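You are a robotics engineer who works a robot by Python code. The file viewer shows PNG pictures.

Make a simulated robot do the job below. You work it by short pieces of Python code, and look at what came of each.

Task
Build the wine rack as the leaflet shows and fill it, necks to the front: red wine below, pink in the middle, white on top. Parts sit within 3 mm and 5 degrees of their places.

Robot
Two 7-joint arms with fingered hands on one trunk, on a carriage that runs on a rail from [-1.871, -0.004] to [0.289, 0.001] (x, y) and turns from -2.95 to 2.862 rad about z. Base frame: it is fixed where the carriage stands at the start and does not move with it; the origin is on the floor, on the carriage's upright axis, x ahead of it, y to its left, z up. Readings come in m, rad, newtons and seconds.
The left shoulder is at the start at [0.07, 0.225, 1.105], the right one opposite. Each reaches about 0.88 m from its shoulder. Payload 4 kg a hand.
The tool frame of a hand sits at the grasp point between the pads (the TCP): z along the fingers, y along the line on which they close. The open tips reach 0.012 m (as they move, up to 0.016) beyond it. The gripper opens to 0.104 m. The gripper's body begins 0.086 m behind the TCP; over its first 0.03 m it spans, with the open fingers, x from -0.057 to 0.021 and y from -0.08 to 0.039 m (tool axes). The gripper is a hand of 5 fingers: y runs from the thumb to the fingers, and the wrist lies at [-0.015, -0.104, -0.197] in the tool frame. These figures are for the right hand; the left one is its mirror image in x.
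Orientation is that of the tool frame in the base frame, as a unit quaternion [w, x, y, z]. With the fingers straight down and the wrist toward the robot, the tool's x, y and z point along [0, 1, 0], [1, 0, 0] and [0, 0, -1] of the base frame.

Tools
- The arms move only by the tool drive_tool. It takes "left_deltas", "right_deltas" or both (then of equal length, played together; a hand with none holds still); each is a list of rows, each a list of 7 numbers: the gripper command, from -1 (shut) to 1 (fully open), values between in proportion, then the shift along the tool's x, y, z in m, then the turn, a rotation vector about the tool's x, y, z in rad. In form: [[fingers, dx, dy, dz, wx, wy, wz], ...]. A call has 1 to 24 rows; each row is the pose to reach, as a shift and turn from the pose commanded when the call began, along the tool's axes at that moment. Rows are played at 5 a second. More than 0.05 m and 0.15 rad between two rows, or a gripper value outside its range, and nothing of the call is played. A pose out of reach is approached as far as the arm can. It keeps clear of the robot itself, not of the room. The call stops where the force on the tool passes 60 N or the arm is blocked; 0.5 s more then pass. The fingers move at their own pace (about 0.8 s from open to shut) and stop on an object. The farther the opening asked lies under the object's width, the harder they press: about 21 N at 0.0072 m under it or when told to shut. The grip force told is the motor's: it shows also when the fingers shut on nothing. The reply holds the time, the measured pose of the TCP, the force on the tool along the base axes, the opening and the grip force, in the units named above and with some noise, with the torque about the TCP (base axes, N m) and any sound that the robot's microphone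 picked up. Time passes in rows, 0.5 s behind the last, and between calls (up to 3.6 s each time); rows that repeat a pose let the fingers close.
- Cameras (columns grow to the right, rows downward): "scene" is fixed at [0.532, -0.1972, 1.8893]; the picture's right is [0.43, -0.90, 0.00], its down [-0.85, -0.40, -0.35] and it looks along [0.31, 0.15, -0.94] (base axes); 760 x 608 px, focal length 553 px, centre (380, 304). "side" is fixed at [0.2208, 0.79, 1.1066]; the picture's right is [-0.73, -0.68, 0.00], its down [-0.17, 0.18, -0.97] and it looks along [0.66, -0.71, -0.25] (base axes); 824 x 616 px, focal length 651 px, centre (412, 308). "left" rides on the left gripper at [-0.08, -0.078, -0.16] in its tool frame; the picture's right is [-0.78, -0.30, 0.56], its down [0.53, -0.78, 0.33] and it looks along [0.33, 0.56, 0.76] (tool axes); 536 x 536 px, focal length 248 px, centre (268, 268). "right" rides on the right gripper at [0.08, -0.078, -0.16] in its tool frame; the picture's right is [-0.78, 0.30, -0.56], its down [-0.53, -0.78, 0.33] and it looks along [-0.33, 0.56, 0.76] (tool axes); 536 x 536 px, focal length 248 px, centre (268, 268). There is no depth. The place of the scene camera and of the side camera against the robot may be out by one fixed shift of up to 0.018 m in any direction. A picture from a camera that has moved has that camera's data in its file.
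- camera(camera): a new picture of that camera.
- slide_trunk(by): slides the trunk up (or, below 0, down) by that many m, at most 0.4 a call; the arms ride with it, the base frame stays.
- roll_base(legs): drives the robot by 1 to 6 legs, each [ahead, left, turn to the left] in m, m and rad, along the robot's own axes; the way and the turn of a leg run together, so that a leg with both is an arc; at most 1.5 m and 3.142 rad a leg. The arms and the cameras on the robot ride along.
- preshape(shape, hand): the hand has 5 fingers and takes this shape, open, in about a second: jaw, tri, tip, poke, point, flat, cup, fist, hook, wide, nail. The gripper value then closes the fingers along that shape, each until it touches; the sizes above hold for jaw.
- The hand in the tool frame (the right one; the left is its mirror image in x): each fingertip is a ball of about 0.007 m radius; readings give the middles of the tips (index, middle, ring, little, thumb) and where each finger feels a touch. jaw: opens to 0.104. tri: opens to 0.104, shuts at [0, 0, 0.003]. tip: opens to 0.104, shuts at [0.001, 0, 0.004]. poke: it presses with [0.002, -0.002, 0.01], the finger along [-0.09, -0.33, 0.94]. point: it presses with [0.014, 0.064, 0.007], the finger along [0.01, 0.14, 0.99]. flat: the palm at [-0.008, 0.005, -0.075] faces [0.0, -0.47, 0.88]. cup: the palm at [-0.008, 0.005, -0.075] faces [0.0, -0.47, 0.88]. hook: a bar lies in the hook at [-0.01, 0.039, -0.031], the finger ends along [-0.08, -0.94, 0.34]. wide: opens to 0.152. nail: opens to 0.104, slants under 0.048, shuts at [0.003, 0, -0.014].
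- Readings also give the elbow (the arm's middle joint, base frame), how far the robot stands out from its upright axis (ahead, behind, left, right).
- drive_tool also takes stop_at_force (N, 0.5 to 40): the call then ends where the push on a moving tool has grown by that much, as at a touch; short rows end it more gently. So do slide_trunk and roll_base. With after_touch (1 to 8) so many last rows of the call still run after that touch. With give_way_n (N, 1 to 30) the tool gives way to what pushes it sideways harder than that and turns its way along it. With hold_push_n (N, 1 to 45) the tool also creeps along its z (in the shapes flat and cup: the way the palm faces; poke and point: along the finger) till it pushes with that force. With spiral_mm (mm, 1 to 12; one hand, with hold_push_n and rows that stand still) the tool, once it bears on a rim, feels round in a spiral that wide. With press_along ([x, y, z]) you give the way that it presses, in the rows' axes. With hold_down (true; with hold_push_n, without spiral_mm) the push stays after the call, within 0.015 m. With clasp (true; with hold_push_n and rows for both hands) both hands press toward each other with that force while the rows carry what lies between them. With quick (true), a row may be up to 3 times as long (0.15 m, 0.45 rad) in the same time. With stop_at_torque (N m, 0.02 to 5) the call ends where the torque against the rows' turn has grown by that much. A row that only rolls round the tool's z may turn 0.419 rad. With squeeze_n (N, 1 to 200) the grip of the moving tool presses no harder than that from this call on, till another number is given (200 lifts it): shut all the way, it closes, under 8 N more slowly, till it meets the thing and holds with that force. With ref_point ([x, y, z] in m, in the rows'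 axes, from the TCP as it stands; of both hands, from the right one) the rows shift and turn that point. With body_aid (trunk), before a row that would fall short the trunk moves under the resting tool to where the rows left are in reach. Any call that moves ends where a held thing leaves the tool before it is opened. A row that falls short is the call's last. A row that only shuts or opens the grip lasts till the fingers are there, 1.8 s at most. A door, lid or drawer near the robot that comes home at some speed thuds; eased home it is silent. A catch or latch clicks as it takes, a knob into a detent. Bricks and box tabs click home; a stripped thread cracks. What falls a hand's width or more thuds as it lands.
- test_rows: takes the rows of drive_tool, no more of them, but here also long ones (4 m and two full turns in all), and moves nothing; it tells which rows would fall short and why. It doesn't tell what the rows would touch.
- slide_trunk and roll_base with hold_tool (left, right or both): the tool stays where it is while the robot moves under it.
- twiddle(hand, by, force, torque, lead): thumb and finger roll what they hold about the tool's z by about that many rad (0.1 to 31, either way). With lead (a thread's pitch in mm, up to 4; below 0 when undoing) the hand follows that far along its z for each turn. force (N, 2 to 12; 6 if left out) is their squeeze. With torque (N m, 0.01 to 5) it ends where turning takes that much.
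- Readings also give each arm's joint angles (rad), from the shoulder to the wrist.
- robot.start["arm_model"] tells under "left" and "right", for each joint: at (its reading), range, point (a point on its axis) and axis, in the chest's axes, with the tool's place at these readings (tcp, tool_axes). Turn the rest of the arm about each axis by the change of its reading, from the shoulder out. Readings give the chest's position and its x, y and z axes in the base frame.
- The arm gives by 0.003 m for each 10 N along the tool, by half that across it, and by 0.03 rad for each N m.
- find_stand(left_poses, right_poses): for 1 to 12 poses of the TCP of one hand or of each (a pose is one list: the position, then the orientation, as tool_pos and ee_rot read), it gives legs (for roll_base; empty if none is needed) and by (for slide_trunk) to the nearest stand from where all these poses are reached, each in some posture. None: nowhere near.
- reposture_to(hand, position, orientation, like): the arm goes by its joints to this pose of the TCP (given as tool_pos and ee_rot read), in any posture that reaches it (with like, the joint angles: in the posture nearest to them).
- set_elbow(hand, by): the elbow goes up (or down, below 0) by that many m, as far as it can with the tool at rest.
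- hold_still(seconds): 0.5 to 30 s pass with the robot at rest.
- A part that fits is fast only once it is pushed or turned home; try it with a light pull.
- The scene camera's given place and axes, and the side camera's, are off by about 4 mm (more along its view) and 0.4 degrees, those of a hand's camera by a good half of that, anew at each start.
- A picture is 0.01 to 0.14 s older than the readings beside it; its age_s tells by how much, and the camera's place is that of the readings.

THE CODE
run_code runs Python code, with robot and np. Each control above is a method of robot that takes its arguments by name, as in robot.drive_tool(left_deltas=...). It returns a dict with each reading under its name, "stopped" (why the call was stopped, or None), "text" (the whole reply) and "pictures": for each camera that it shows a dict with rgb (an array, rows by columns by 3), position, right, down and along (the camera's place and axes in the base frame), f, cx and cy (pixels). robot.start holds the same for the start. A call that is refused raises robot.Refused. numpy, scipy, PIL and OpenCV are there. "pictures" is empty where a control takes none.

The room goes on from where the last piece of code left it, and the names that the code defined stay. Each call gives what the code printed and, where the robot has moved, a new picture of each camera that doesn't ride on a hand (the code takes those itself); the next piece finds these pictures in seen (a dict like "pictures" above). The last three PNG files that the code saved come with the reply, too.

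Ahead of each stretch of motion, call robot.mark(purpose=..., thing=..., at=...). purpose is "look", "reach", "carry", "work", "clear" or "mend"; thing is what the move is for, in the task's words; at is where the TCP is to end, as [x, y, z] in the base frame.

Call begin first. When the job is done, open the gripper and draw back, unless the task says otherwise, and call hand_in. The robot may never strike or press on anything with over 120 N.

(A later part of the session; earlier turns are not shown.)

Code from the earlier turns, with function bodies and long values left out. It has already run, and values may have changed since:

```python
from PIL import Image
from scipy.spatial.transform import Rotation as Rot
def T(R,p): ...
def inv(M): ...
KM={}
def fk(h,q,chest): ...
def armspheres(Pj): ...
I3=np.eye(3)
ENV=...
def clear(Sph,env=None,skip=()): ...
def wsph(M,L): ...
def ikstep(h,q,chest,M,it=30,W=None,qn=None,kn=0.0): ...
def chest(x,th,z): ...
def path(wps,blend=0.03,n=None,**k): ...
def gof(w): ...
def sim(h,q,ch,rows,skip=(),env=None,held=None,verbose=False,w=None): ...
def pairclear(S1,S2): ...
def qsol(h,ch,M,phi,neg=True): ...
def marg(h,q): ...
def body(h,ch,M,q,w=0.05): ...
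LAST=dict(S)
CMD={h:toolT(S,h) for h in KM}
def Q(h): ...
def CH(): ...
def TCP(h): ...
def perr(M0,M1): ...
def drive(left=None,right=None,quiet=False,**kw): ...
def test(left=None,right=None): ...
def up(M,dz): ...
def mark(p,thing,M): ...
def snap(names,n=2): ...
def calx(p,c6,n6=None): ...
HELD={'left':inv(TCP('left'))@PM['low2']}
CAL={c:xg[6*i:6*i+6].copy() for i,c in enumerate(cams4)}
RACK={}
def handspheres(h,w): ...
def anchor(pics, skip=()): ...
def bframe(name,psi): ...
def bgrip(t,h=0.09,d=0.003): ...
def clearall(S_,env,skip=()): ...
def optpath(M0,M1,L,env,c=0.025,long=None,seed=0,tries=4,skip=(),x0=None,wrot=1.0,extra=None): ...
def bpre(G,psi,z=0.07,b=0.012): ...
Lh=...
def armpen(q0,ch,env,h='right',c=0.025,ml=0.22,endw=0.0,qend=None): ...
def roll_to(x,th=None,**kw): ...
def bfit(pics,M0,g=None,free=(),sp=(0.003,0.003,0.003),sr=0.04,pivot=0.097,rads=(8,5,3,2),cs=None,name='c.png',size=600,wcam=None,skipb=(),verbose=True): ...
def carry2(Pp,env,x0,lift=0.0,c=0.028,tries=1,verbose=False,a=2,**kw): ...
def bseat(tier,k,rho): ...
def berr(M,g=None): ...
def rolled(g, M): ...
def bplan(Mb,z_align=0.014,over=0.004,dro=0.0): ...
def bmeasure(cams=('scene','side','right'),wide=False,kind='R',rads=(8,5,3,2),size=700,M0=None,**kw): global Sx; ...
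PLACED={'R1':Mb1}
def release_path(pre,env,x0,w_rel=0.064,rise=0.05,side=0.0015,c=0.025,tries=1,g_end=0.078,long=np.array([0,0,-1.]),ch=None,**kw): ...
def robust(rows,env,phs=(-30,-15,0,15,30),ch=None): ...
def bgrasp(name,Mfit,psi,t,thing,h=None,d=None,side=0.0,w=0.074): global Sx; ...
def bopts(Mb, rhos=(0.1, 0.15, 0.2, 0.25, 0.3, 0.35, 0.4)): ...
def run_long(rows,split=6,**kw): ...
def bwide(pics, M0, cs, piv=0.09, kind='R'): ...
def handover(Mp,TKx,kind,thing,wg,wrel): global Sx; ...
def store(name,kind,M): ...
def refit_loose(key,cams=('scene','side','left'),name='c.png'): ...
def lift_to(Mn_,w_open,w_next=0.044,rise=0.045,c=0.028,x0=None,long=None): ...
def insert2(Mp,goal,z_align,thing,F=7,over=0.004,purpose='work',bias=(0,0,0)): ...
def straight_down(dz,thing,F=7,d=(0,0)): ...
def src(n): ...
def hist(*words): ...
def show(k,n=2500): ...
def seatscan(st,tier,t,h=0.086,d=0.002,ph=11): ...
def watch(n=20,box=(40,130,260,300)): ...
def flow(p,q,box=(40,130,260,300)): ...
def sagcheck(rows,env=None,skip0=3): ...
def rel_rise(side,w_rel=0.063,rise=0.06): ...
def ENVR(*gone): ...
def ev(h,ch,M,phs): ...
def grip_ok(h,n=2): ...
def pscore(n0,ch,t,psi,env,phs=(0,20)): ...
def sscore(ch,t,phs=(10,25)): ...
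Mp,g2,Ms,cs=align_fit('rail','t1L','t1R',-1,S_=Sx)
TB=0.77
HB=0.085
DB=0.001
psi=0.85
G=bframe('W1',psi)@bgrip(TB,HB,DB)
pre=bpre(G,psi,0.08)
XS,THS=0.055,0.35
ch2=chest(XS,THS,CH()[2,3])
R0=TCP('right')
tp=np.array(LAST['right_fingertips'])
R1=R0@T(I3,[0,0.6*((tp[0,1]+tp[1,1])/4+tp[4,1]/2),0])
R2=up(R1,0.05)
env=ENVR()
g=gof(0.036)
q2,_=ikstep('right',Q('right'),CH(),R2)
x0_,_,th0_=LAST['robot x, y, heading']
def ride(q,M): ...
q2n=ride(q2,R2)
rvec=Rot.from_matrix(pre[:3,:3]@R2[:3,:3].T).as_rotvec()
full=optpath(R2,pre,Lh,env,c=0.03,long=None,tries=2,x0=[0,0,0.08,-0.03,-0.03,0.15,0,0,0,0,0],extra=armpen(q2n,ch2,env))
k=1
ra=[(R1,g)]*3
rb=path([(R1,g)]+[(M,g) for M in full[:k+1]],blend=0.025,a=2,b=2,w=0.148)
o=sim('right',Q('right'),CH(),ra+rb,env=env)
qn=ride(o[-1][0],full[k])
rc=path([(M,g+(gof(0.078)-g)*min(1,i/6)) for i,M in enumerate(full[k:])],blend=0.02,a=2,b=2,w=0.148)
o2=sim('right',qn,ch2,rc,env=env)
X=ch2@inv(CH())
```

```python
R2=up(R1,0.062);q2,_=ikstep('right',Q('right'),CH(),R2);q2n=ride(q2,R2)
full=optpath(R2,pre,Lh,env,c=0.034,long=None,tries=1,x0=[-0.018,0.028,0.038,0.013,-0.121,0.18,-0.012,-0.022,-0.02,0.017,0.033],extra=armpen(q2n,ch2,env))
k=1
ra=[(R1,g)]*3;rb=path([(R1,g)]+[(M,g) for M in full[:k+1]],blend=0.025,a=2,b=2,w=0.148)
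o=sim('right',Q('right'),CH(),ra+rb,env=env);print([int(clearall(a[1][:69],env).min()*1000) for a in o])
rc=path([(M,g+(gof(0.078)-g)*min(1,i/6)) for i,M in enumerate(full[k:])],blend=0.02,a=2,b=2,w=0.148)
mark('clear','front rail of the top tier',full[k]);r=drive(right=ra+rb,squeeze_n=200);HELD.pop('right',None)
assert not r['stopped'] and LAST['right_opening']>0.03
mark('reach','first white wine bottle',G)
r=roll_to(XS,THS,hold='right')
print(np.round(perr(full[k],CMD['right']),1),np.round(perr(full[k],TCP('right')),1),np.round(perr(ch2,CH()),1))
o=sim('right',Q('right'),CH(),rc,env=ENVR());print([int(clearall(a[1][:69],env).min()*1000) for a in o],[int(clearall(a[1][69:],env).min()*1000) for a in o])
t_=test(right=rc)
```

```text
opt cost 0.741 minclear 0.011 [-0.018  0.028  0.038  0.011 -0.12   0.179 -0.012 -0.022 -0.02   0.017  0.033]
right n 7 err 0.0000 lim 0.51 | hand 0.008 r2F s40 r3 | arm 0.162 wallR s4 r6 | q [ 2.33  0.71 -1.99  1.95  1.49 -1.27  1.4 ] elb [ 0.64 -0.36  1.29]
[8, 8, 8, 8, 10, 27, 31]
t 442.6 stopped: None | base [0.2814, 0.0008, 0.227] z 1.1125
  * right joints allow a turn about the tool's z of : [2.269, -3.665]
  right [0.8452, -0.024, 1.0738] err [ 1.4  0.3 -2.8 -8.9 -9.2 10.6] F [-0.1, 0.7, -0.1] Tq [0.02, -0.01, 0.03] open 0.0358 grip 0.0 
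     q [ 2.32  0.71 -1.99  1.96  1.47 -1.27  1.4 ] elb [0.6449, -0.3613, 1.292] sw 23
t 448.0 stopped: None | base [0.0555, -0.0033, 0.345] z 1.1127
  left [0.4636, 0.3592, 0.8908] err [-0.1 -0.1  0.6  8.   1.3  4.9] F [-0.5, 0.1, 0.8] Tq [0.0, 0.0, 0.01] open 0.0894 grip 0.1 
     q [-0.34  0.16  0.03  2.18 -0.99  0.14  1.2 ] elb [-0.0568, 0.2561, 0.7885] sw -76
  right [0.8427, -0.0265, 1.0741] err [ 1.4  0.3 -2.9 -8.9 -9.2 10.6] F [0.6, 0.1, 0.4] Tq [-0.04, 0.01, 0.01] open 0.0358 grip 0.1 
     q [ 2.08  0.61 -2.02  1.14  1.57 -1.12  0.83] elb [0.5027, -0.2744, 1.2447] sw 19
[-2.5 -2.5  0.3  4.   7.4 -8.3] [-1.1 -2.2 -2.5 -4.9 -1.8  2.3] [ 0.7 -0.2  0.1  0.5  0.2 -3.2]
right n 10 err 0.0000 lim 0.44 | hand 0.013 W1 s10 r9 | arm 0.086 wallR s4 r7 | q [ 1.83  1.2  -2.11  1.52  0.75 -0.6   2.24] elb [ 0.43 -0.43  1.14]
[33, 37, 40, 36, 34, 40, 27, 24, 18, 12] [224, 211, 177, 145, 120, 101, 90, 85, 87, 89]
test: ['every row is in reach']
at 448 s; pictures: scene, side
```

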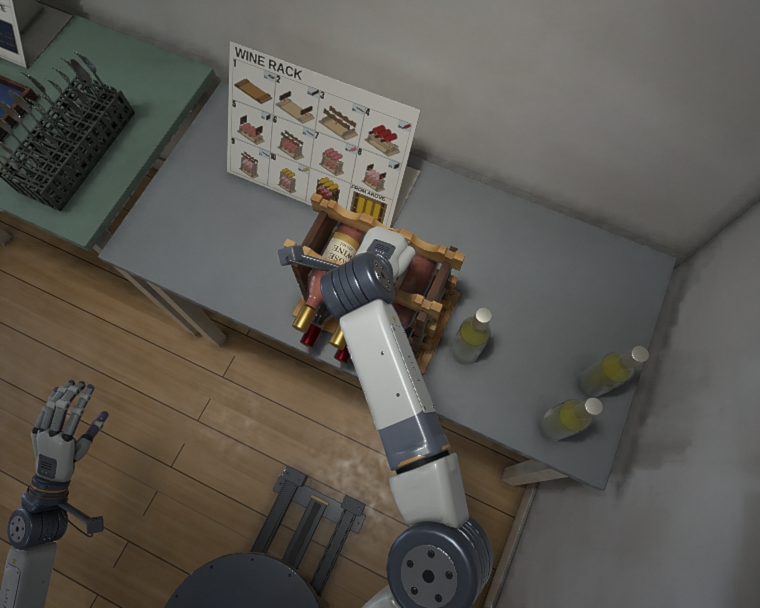

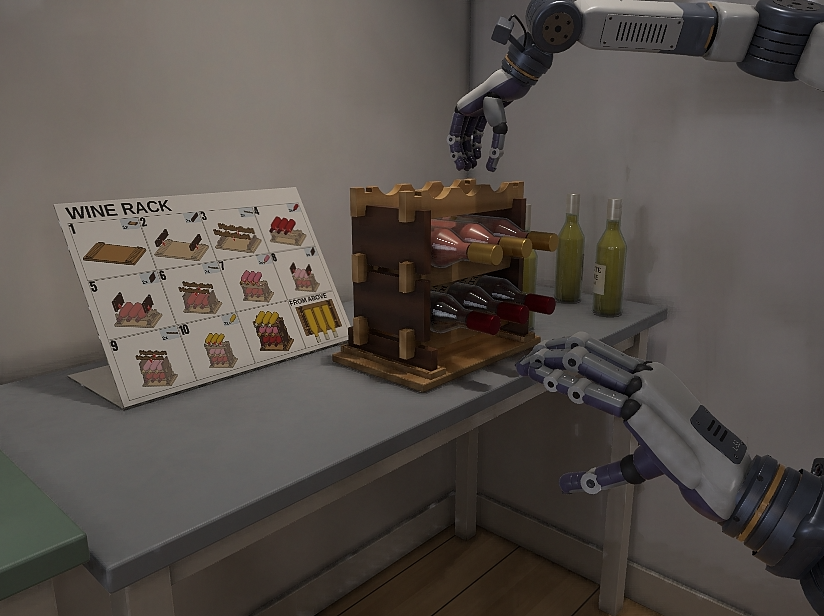

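```python
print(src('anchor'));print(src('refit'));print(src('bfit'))
Sx=snap(('scene','side','right'));pics=[Sx[k] for k in('scene','side','right')]
cs=anchor(pics)
print('pic shifts',[np.round((np.array(c['position'])-calx(p,CAL[p['name']])['position'])*1000,1).tolist() for c,p in zip(cs,pics)])
```

```text
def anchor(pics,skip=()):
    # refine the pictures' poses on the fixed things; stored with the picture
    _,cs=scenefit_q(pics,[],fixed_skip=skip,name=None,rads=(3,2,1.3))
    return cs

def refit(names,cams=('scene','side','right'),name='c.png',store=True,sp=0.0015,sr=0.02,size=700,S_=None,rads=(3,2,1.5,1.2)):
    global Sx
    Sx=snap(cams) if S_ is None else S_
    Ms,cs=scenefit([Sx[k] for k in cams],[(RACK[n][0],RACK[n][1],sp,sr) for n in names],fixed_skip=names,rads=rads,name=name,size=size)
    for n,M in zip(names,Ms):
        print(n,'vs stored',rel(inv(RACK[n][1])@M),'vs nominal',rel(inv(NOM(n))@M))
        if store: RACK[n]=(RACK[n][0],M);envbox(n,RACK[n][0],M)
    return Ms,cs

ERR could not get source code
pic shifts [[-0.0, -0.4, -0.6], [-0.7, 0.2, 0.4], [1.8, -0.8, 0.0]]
at 448 s; pictures: none, as the robot has not moved
```

```python
mark('reach','first white wine bottle',G)
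r=drive(right=rc);assert not r['stopped']
Sx=snap(['scene','side','right'])
M2,_=bfit([Sx['scene'],Sx['right']],bframe('W1',psi),sp=(0.003,0.003,0.0015),sr=0.003,skipb=('W1',),rads=(6,4,2))
print(M2[:3,3],ENV['W1'][1][:3,3])
```

```text
t 450.5 stopped: None | base [0.0554, -0.0033, 0.345] z 1.1142
  * right joints allow a turn about the tool's z of : [1.92, -0.698]
  right [0.8785, -0.2242, 0.9214] err [ 6.1  0.1 -1.8 -7.6 -9.8  7.9] F [-0.1, 0.4, 0.0] Tq [0.04, 0.01, -0.04] open 0.0788 grip 0.0 
     q [ 1.76  1.2  -2.03  1.5   0.73 -0.6   2.21] elb [0.4355, -0.4335, 1.1317] sw 15
bottle moved [ 1.2 -0.6  0. ] [-0.  0.] sd [0.5 0.5 0.7 2.9 2.9] {} n [127, 120]
[ 0.8809 -0.2156  0.7582] [ 0.8797 -0.2161  0.7582]
at 451 s; pictures: scene, side, c.png
```

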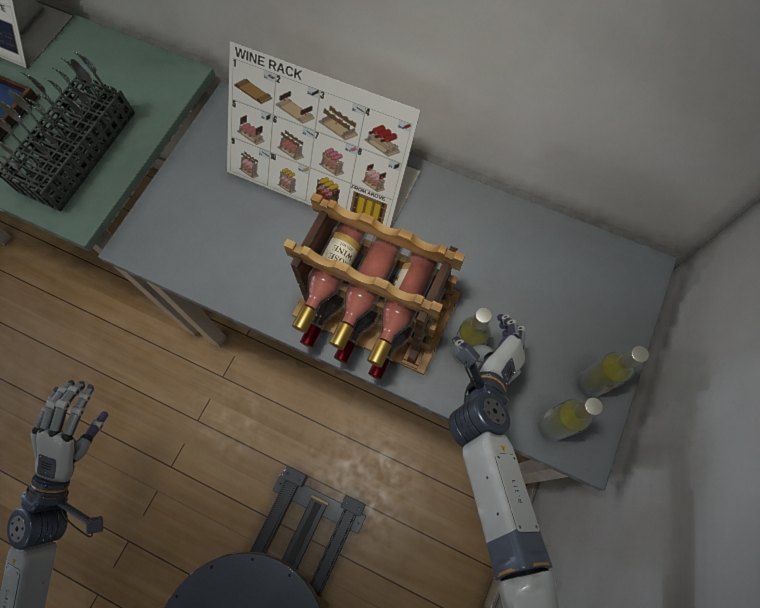

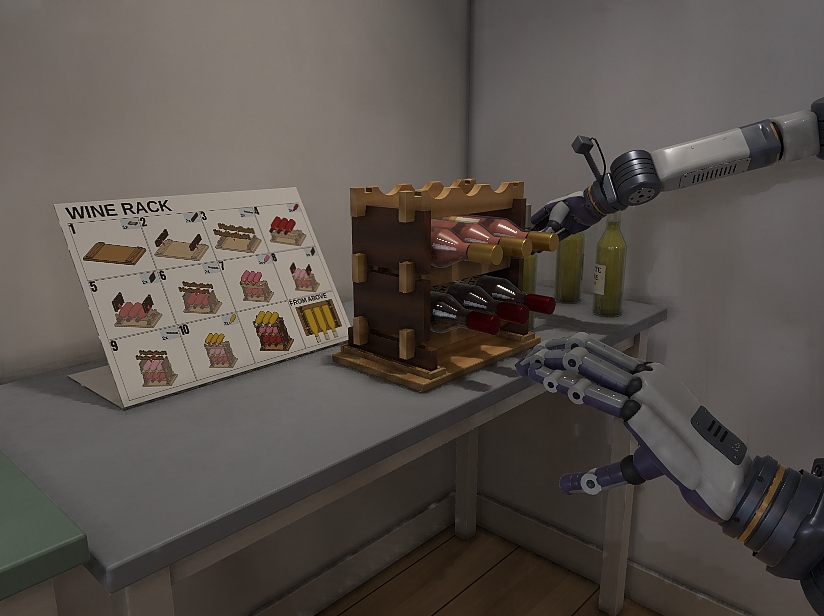

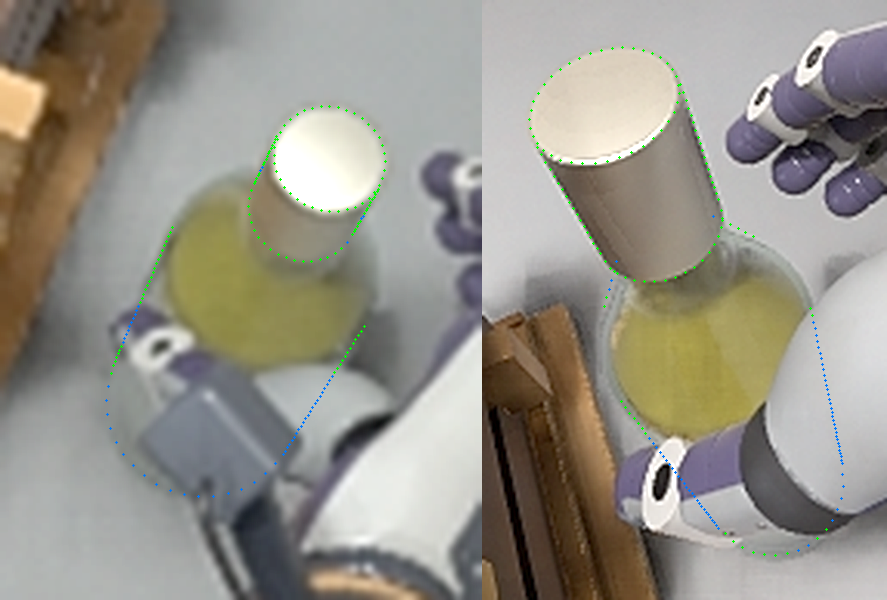

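```python
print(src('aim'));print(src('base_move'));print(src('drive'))
pics=[Sx[k] for k in('scene','side','right')];cs=anchor(pics)
print('pic shifts',[np.round((np.array(c['position'])-calx(p,CAL[p['name']])['position'])*1000,1).tolist() for c,p in zip(cs,pics)])
print(np.round(perr(CMD['right'],TCP('right')),1))
F_,_,_=fk('right',Q('right'),CH());print(np.round(perr(F_,TCP('right')),1))
```

```text
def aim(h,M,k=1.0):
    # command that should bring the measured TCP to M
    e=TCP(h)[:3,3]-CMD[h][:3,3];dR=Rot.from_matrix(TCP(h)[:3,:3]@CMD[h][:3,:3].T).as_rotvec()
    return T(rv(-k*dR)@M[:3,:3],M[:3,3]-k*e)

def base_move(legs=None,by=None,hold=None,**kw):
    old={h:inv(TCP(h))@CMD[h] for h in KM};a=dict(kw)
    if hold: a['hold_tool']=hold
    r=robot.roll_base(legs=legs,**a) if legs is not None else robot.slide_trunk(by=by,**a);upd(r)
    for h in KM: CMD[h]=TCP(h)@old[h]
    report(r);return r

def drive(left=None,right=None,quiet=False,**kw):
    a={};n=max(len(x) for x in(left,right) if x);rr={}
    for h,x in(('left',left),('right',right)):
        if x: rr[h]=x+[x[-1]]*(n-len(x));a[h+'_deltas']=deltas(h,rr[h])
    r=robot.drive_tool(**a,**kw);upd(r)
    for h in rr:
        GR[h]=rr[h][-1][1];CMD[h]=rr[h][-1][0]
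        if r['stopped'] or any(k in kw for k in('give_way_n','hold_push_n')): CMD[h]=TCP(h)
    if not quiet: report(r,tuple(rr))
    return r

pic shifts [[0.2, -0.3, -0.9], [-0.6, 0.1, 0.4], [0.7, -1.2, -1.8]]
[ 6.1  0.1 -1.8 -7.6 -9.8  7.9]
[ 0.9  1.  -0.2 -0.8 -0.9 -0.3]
at 451 s; pictures: none, as the robot has not moved
```

```python
CMD['right']=TCP('right')
r=bgrasp('W1',M2,psi,TB,'first white wine bottle',h=HB,d=DB,side=-0.0005)
print(np.round(LAST['right_fingertips'],4).tolist())
goal=bseat(2,-1,0.27);Pp=up(goal,0.04)@inv(HELD['right'])
rc,oc=carry2(Pp,ENVR(),[-0.02,-0.03,0.15,0.0,-0.08,0.12,0.0,0,0,0.0,0.0],lift=0.09,c=0.036,tries=2);print(len(rc));robust(rc,ENVR())
print([(int(clear(a[1],ENVR(),('table',))[0]*1000),)+clear(a[1],ENVR(),('table',))[1:] for a in oc]);sagcheck(rc)
print('pair',min(pairclear(a[1],body('left',CH(),TCP('left'),Q('left'),0.104)) for a in oc))
print(np.round([M[:3,3] for M,g in rc],3));print(np.round([a[0] for a in oc],2))
```

```text
right n 5 err 0.0000 lim 0.52 | hand 0.029 r0F s40 r4 | arm 0.092 wallR s4 r0 | q [ 1.56  1.12 -2.01  1.41  0.5  -0.53  2.48] elb [ 0.45 -0.41  1.1 ]
t 454.4 stopped: None | base [0.0554, -0.0033, 0.345] z 1.1146
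  * left_mean force : [0.1, -0.03, 0.01]
  * right_mean force : [1.51, -0.7, 0.21]
  * right_touch : [[0.0047, 0.0288, 0.0039], [-0.0112, 0.0303, 0.0036], [-0.0259, 0.0259, 0.0005], None, [-0.0004, -0.0294, 0.003]]
  * right joints allow a turn about the tool's z of : [1.92, -0.524]
  right [0.8824, -0.2146, 0.8449] err [ 1.2 -0.   1.7 -3.7  0.6  3.7] F [1.5, -0.7, 0.3] Tq [-0.07, -0.08, 0.05] open 0.0499 grip 21.2 
     q [ 1.58  1.12 -2.03  1.41  0.5  -0.52  2.48] elb [0.4558, -0.411, 1.1062] sw 21
off [ 1.2 -0.   1.7 -3.7  0.6  3.7] grip ok True
bottle moved [ 0.3  0.5 -0.1] [-0.2  0.4] sd [0.6 0.7 0.3 6.4 5.7] {} n [141, 136]
[[0.0064, 0.0332, 0.0039], [-0.0117, 0.0338, 0.0035], [-0.0277, 0.0297, -0.0002], [-0.0416, 0.0408, -0.0122], [0.0, -0.0337, 0.0027]]
opt cost 1.221 minclear 0.028 [ 0.045 -0.07   0.027 -0.013 -0.026  0.159 -0.047 -0.004  0.008  0.021 -0.031]
right n 23 err 0.0000 lim 0.40 | hand 0.028 r2F s74 r22 | arm 0.096 wallR s4 r2 | q [ 2.03  0.78 -1.92  1.14  1.86 -0.92 -1.26] elb [ 0.49 -0.32  1.22]
23
robust ['-30: 0.119 wallR r2', '-15: 0.097 wallR r2', '0: 0.090 wallR r2', '15: 0.096 wallR r2', '30: 0.116 wallR r2']
[(37, 'r0F', 40), (36, 'r1F', 40), (35, 'r1F', 40), (45, 'r1F', 40), (41, 'r2F', 75), (37, 'r2F', 75), (35, 'r2F', 74), (36, 'r2F', 74), (36, 'r2F', 73), (38, 'r2B', 71), (38, 'r2B', 70), (37, 'r2B', 70), (36, 'r2B', 69), (35, 'r2B', 69), (36, 'r2B', 80), (35, 'r2B', 80), (37, 'r2B', 80), (40, 'r2B', 80), (41, 'r2B', 80), (40, 'r2B', 80), (35, 'r2B', 80), (30, 'r2B', 69), (27, 'r2F', 74)]
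['[0, 0, 0] 0.028 r2F r22', '[0, -8, 0] 0.017 r2B r22', '[0, 6, 0] 0.024 r2F r22', '[5, 0, 0] 0.027 r2F r22', '[-5, 0, 0] 0.026 r2B r22']
pair 0.43354321661374795
[[ 0.881 -0.215  0.858]
 [ 0.881 -0.215  0.887]
 [ 0.883 -0.215  0.931]
 [ 0.891 -0.218  0.961]
 [ 0.896 -0.217  0.985]
 [ 0.898 -0.213  1.006]
 [ 0.898 -0.208  1.025]
 [ 0.897 -0.202  1.043]
 [ 0.896 -0.195  1.059]
 [ 0.894 -0.187  1.073]
 [ 0.892 -0.179  1.086]
 [ 0.889 -0.171  1.097]
 [ 0.887 -0.162  1.106]
 [ 0.885 -0.153  1.114]
 [ 0.883 -0.144  1.12 ]
 [ 0.881 -0.135  1.123]
 [ 0.88  -0.125  1.124]
 [ 0.878 -0.116  1.123]
 [ 0.878 -0.106  1.12 ]
 [ 0.878 -0.096  1.114]
 [ 0.878 -0.087  1.104]
 [ 0.879 -0.08   1.097]
 [ 0.879 -0.077  1.093]]
[[ 1.61  1.13 -2.04  1.43  0.54 -0.54  2.44]
 [ 1.7   1.15 -2.05  1.46  0.63 -0.57  2.35]
 [ 1.81  1.17 -2.07  1.49  0.77 -0.62  2.19]
 [ 1.9   1.15 -2.11  1.44  0.91 -0.61  1.94]
 [ 1.97  1.13 -2.14  1.41  1.01 -0.6   1.7 ]
 [ 2.02  1.11 -2.16  1.38  1.11 -0.59  1.48]
 [ 2.07  1.09 -2.17  1.36  1.21 -0.59  1.26]
 [ 2.1   1.07 -2.17  1.34  1.31 -0.59  1.04]
 [ 2.13  1.05 -2.16  1.32  1.41 -0.6   0.82]
 [ 2.14  1.03 -2.14  1.29  1.49 -0.62  0.61]
 [ 2.15  1.01 -2.12  1.27  1.57 -0.64  0.41]
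 [ 2.15  0.99 -2.09  1.25  1.64 -0.67  0.21]
 [ 2.15  0.97 -2.06  1.23  1.7  -0.71  0.03]
 [ 2.15  0.95 -2.04  1.2   1.75 -0.74 -0.14]
 [ 2.14  0.92 -2.01  1.18  1.79 -0.78 -0.31]
 [ 2.13  0.9  -1.98  1.17  1.82 -0.81 -0.46]
 [ 2.12  0.87 -1.96  1.15  1.84 -0.84 -0.61]
 [ 2.11  0.85 -1.95  1.14  1.86 -0.87 -0.75]
 [ 2.09  0.83 -1.93  1.14  1.87 -0.89 -0.88]
 [ 2.08  0.81 -1.93  1.13  1.87 -0.91 -1.01]
 [ 2.06  0.79 -1.92  1.14  1.87 -0.92 -1.14]
 [ 2.04  0.78 -1.92  1.14  1.86 -0.92 -1.22]
 [ 2.03  0.78 -1.92  1.14  1.86 -0.92 -1.26]]
at 454 s; pictures: scene, side, c.png
```

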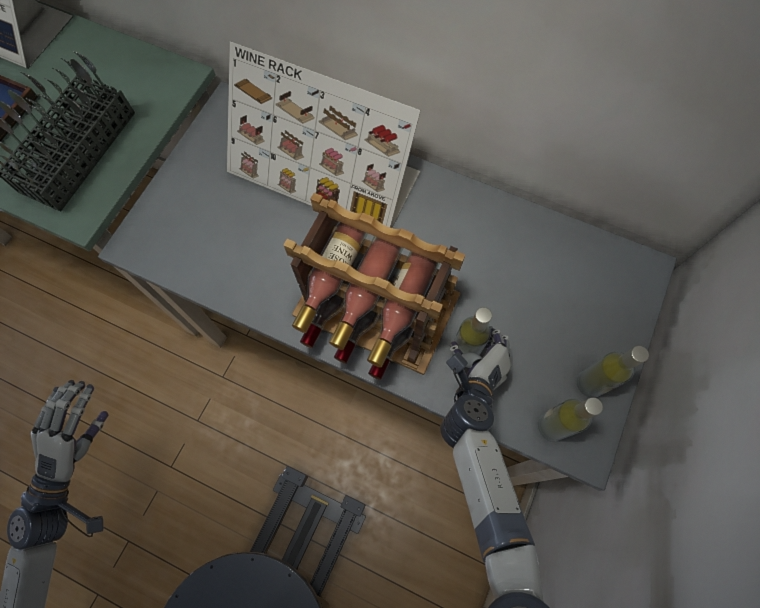

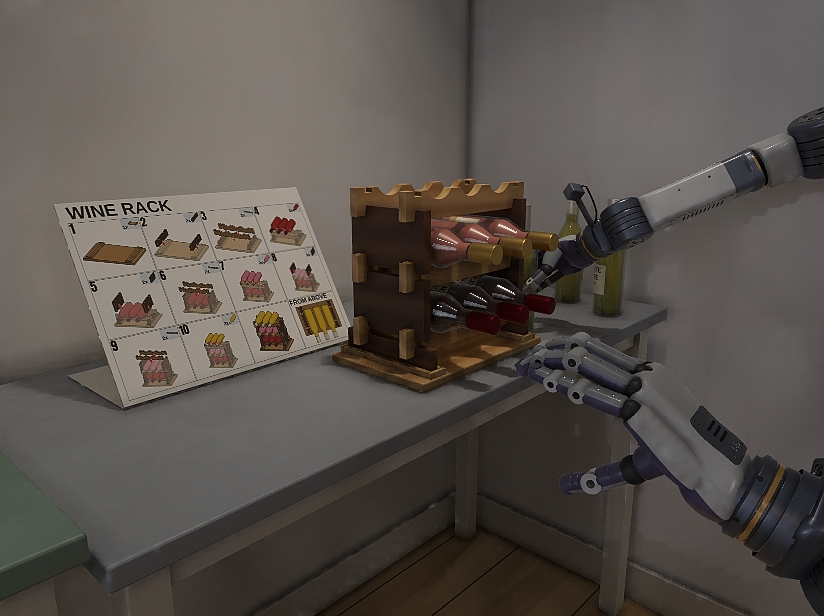

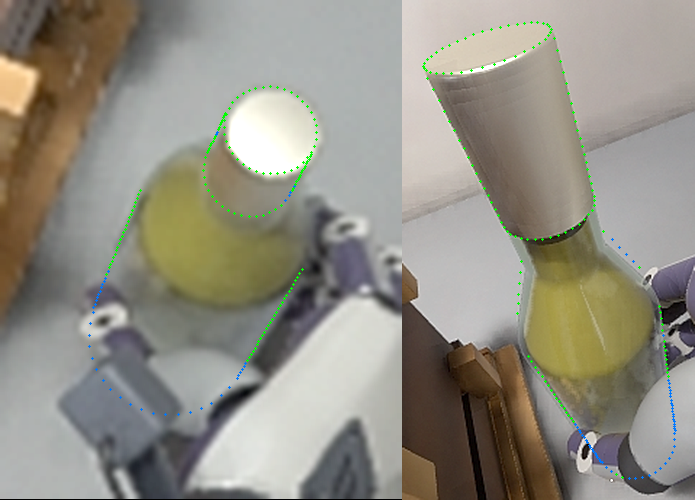

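```python
mark('carry','first white wine bottle',goal@inv(HELD['right']))
r=run_long(rc)
print(np.round(LAST['right_fingertips'],4).tolist())
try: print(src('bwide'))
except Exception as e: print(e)
Sx=snap(('scene','side','right'))
Image.fromarray(Sx['right']['rgb']).save('d.png')
```

```text
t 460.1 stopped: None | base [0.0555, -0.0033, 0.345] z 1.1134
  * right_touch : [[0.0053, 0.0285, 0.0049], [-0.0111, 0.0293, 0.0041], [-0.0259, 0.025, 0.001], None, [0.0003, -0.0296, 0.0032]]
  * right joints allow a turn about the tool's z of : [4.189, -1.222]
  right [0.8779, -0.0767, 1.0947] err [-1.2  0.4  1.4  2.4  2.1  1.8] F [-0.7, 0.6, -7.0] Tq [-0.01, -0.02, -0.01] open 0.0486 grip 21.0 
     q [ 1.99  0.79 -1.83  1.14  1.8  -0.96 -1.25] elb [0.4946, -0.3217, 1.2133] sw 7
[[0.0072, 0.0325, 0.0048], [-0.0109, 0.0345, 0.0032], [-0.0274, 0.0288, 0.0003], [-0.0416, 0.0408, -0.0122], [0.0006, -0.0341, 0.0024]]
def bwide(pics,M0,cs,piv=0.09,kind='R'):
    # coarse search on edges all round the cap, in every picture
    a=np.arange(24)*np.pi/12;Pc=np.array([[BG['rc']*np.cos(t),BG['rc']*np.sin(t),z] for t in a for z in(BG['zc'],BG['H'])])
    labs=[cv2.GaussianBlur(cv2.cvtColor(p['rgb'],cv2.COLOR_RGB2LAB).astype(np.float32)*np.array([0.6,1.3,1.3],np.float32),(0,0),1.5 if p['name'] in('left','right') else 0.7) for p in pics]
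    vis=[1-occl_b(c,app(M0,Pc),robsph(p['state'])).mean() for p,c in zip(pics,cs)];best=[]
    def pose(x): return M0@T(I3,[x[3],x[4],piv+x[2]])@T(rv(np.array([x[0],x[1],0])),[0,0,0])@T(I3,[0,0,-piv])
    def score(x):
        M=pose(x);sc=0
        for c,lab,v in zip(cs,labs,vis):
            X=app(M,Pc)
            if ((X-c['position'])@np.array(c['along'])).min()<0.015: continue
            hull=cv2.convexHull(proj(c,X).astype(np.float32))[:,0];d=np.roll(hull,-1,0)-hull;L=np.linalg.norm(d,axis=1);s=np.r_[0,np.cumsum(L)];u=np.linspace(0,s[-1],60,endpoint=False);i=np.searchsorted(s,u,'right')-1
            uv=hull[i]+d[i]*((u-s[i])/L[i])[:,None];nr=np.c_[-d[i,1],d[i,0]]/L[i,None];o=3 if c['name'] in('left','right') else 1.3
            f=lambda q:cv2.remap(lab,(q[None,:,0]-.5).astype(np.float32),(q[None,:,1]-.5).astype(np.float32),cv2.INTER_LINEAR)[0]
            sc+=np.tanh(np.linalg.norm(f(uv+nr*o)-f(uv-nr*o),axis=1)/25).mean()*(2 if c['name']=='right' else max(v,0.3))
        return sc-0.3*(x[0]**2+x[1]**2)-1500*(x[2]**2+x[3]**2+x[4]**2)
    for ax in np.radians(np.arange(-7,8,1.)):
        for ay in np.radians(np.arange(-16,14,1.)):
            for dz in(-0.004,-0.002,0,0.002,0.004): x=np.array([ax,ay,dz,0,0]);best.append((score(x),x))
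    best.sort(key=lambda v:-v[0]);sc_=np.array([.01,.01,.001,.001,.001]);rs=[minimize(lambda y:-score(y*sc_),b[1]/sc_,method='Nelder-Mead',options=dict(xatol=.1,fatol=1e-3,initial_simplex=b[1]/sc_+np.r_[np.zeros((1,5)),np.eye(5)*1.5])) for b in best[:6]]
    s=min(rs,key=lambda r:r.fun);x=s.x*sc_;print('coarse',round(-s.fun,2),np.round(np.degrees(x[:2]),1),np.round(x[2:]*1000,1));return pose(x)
at 460 s; pictures: scene, side, d.png
```

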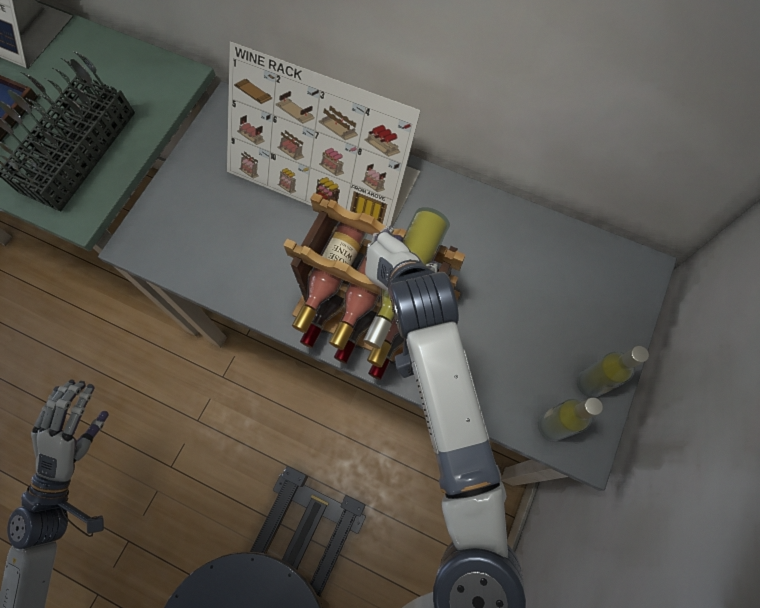

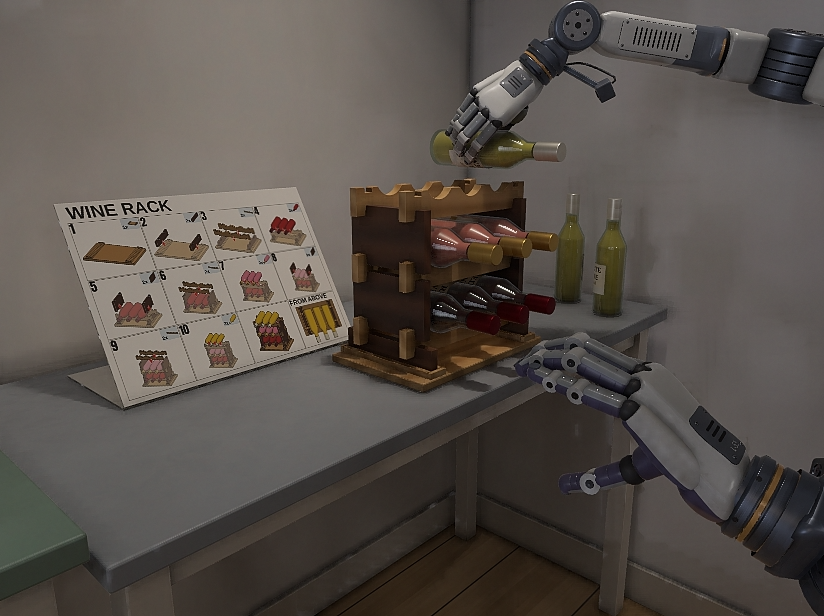

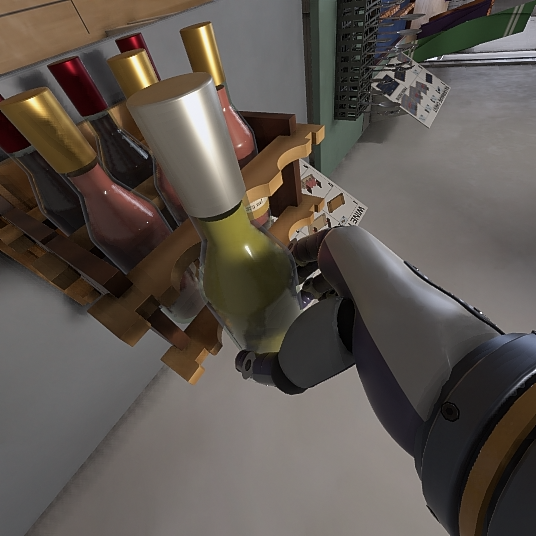

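```python
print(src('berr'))
Mb1=bmeasure(wide=True,cams=('scene','side','right'));off=bopts(Mb1);print(off)
print('seat vs rails',goal[:3,3],RACK['r2F'][1][:3,3],RACK['r2B'][1][:3,3])
ks=hist('def bseat');print(ks)
```

```text
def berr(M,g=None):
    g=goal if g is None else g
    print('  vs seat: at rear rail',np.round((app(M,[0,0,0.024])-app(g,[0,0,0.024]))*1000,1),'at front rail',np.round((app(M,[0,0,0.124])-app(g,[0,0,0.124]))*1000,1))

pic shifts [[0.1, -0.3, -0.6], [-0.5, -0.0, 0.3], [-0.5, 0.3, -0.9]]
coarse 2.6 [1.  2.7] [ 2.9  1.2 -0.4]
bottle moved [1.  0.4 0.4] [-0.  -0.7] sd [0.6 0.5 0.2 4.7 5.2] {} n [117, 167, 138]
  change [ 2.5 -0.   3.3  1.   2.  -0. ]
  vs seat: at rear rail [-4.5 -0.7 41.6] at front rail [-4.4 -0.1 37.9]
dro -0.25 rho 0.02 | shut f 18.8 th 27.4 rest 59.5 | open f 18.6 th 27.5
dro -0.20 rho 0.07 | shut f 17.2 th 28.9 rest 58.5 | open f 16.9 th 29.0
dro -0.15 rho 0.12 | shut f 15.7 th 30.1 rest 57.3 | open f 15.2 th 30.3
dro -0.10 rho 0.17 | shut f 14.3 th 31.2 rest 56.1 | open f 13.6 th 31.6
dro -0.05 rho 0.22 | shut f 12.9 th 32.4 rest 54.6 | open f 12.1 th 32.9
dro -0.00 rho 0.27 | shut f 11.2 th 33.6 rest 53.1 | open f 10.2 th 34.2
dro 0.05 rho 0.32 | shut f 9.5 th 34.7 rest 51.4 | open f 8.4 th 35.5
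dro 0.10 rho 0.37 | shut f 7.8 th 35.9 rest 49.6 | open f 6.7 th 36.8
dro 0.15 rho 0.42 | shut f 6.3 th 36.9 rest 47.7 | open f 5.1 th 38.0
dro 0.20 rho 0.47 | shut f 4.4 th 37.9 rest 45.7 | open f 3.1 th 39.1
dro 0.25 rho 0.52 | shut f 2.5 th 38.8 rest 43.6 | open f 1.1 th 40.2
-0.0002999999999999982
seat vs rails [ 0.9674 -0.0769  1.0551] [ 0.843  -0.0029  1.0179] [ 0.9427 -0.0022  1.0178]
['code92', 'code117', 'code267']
at 460 s; pictures: c.png
```

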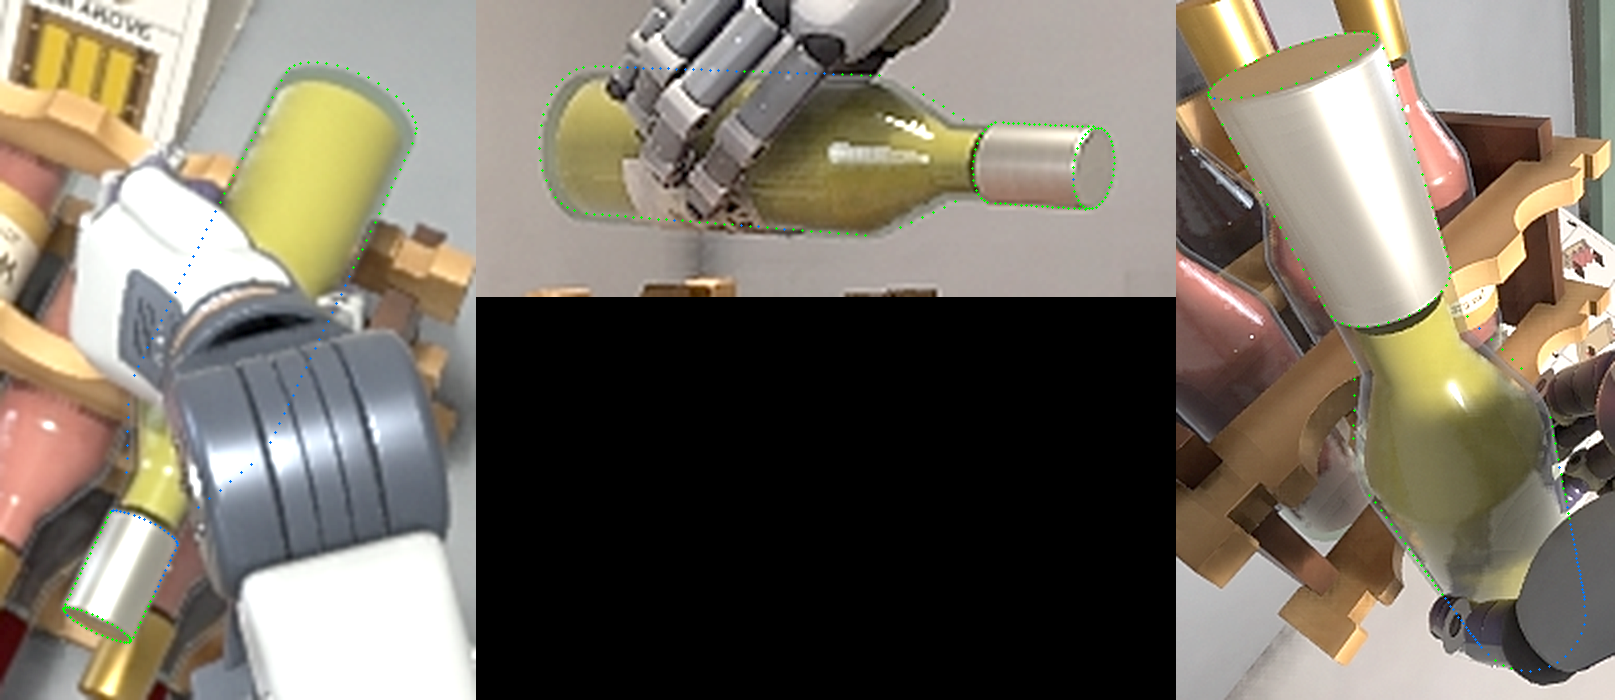

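```python
rows,g_=bplan(Mb1,z_align=0.022,over=0.003,dro=0.0)
o=sim('right',Q('right'),CH(),rows,w=0.052)
mark('carry','first white wine bottle',g_@inv(HELD['right']))
r=drive(right=rows,stop_at_force=9)
Mb1=bmeasure();print(np.round(LAST['right_fingertips'],4).tolist())
```

```text
hand at seat (0.009858874920414398, 'r2F', 4) rows 9
right n 9 err 0.0000 lim 0.73 | hand 0.008 r2F s4 r8 | arm 0.178 r2F s9 r8 | q [ 1.92  0.79 -1.84  1.13  1.81 -0.92 -1.27] elb [ 0.5  -0.32  1.2 ]
t 462.3 stopped: None | base [0.0554, -0.0033, 0.345] z 1.1128
  * right_touch : [[0.0061, 0.0273, 0.0044], [-0.0104, 0.0291, 0.0033], [-0.0267, 0.0253, 0.0024], None, [0.0001, -0.0303, 0.0026]]
  * right joints allow a turn about the tool's z of : [0.524, -1.047]
  right [0.8819, -0.0772, 1.0586] err [-1.6 -0.4  7.7 -1.7 -4.1 -3. ] F [0.7, 0.1, -1.4] Tq [0.01, -0.07, -0.07] open 0.0486 grip 20.9 
     q [ 1.95  0.78 -1.87  1.13  1.83 -0.92 -1.27] elb [0.5016, -0.3153, 1.2001] sw 9
pic shifts [[0.1, -0.3, -0.6], [-0.6, 0.2, 0.4], [0.1, 0.6, -0.2]]
bottle moved [ 0.8 -0.2 -0.4] [0.4 0.6] sd [0.6 0.6 0.2 5.1 5.6] {} n [119, 147, 133]
  change [ 0.8 -0.2 -0.4  0.4  0.6 -0. ]
  vs seat: at rear rail [-0.  -1.5  3.8] at front rail [-0.  -0.5  1.9]
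[[0.0076, 0.0323, 0.0039], [-0.0097, 0.0344, 0.0042], [-0.0274, 0.0288, 0.0003], [-0.0416, 0.0408, -0.0122], [0.0004, -0.034, 0.0027]]
at 462 s; pictures: scene, side, c.png
```

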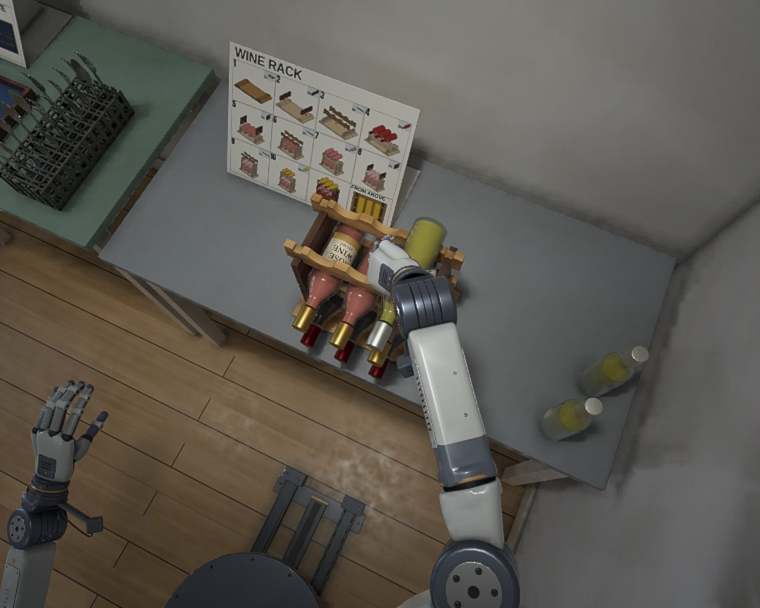

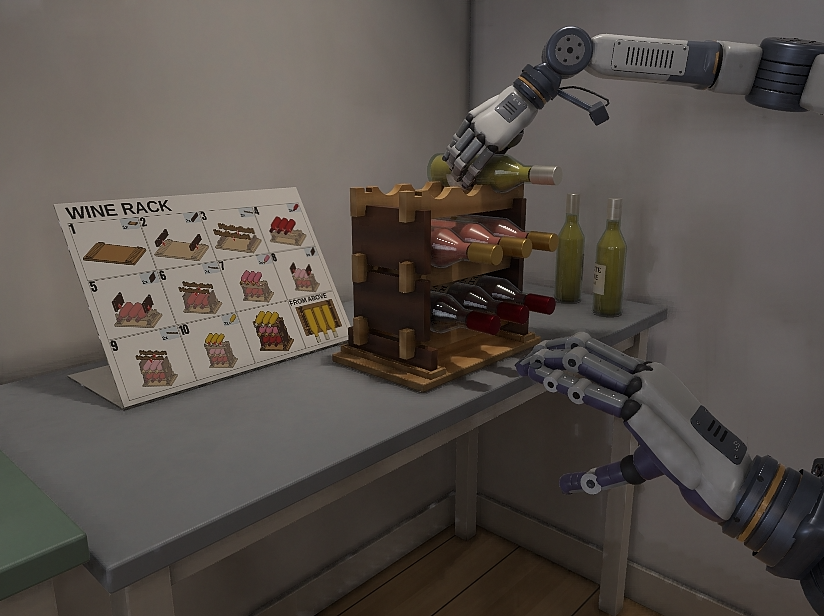

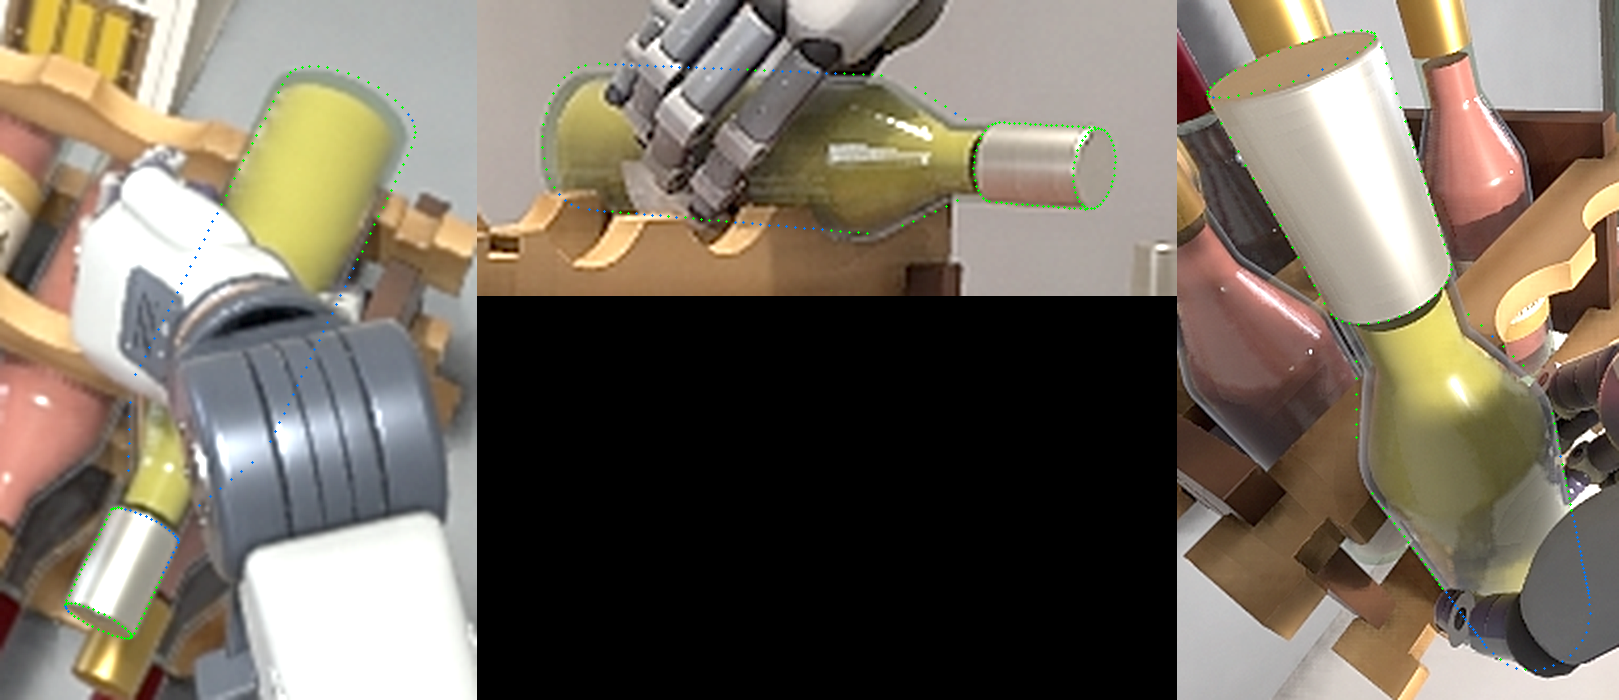

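```python
Mseat=bseat(2,-1,0.27);PLACED['W1']=Mseat;ENV['W1']=('bottle',Mseat,None)
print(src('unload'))
psi=0.2;G=bframe('W3',psi)@bgrip(TB,HB,DB);pre=bpre(G,psi,0.08);env=ENVR()
ra,rb,o=release_path(pre,env,[0.0,-0.05,0.08,-0.02,-0.0,0.16,0,0,0,0,0],w_rel=0.072,side=0.001,g_end=0.078,c=0.03,tries=2)
print(len(rb),[int(clearall(a[1][69:],env).min()*1000) for a in o]);robust(rb,env)
print([clear(a[1][:69],env)[1:] for a in o])
og=sim('right',o[-1][0],CH(),path([(pre,gof(0.078)),(G,gof(0.074))],n=5),skip=('W3',))
print(np.round([np.r_[M[:3,3],a[0]] for (M,g),a in zip(ra+rb,o)],2))
```

```text
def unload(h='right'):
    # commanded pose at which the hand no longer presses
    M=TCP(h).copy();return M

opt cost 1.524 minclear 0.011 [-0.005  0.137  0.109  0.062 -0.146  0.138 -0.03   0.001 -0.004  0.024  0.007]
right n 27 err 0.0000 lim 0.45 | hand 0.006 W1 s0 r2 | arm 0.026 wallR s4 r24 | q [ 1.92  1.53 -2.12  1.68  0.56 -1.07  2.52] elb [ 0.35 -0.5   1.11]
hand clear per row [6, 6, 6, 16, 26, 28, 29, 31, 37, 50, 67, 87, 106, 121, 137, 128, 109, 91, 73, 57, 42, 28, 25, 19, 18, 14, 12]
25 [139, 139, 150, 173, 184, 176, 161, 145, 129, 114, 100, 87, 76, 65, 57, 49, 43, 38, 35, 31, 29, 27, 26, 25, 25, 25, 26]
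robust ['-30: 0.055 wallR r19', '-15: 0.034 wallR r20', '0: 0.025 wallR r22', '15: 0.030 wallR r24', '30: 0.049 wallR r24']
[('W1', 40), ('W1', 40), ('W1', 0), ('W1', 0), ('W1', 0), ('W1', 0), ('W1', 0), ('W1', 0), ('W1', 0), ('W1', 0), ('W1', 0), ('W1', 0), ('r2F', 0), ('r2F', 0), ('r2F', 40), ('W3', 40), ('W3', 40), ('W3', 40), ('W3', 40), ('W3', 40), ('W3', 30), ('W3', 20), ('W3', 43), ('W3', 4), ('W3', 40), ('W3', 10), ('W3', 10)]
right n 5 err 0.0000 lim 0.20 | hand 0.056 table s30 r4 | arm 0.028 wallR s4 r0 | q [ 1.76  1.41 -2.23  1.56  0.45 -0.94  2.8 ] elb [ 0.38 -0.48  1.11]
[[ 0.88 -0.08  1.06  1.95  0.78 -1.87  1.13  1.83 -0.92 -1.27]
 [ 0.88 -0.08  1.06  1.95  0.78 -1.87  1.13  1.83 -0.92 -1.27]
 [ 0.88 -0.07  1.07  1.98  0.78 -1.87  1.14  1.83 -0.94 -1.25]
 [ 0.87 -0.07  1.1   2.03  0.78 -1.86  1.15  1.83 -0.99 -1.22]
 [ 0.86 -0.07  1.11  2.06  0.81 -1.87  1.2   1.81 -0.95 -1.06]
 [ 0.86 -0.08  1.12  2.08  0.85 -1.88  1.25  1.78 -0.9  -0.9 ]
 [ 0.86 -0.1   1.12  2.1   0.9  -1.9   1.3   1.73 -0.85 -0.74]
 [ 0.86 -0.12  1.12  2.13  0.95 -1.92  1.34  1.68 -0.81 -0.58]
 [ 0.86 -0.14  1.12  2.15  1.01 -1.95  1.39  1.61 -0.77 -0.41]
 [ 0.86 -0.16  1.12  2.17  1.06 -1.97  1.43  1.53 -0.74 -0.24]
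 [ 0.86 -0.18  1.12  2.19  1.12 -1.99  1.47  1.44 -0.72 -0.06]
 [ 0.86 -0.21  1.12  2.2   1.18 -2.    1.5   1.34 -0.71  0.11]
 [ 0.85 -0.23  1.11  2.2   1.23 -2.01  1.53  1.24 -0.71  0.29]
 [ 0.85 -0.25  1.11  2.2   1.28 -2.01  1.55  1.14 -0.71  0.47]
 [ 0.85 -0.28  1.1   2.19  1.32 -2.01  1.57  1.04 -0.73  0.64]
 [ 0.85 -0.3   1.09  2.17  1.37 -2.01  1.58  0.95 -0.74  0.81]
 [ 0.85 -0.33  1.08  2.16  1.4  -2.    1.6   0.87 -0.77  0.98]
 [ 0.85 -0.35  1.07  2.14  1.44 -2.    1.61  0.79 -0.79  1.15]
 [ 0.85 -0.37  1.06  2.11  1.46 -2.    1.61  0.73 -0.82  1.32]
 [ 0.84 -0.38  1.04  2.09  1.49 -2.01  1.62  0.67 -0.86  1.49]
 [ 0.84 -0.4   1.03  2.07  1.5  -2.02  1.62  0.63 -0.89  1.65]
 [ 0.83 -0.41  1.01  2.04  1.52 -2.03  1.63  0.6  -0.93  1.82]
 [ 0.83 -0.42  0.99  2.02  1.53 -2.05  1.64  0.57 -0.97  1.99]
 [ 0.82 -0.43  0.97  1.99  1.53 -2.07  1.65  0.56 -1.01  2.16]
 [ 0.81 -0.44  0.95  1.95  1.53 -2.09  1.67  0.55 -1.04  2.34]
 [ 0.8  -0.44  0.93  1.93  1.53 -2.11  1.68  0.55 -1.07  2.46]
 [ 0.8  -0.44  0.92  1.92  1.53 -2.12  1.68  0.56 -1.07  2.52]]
at 462 s; pictures: none, as the robot has not moved
```

```python
mark('clear','first white wine bottle',rb[3][0]);r=drive(right=ra);HELD.pop('right',None)
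assert LAST['right_opening']>0.066
mark('reach','second white wine bottle',G);r=run_long(rb);assert not r['stopped']
Sx=snap(['scene','side','right'])
M2,_=bfit([Sx['scene'],Sx['side'],Sx['right']],bframe('W3',psi),sp=(0.004,0.004,0.0015),sr=0.003,skipb=('W3',),rads=(8,6,4,2))
Mq,_=bfit([Sx['scene'],Sx['side']],PLACED['W1'],sp=(0.003,0.003,0.002),sr=0.01,skipb=('W1',),rads=(4,3,2),name='e.png');berr(Mq,bseat(2,-1,0.27))
pics=[Sx[k] for k in('scene','side','right')];print(M2[:3,3])
```

```text
t 463.9 stopped: None | base [0.0554, -0.0033, 0.345] z 1.1127
  * right joints allow a turn about the tool's z of : [0.524, -1.047]
  right [0.8812, -0.075, 1.061] err [-0.7  1.2  2.7 -0.7  0.3  1.8] F [0.8, -1.3, 0.4] Tq [0.01, 0.0, 0.02] open 0.0747 grip 0.1 
     q [ 1.96  0.78 -1.86  1.13  1.83 -0.92 -1.26] elb [0.5021, -0.3193, 1.2045] sw 9
t 469.1 stopped: None | base [0.0554, -0.0033, 0.345] z 1.1099
  * right joints allow a turn about the tool's z of : [1.396, -1.222]
  right [0.7988, -0.4354, 0.9247] err [-1.4  0.8  1.5 -0.9  2.   2. ] F [-0.1, -0.3, 0.3] Tq [-0.04, 0.0, 0.0] open 0.0797 grip 0.1 
     q [ 1.82  1.54 -2.    1.68  0.56 -1.08  2.5 ] elb [0.3428, -0.4971, 1.1074] sw 8
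bottle moved [ 0.3 -1.6 -1.2] [-0. -0.] sd [0.5 0.5 0.6 2.8 2.7] {} n [124, 182, 113]
bottle moved [ 2.  -1.1  0.3] [ 0.1 -0.4] sd [0.5 0.5 0.4 4.6 4.7] {} n [191, 159]
  vs seat: at rear rail [-0.3  0.2 -2.6] at front rail [-0.3  0.6 -2. ]
[ 0.8115 -0.4356  0.757 ]
at 469 s; pictures: scene, side, c.png, e.png
```

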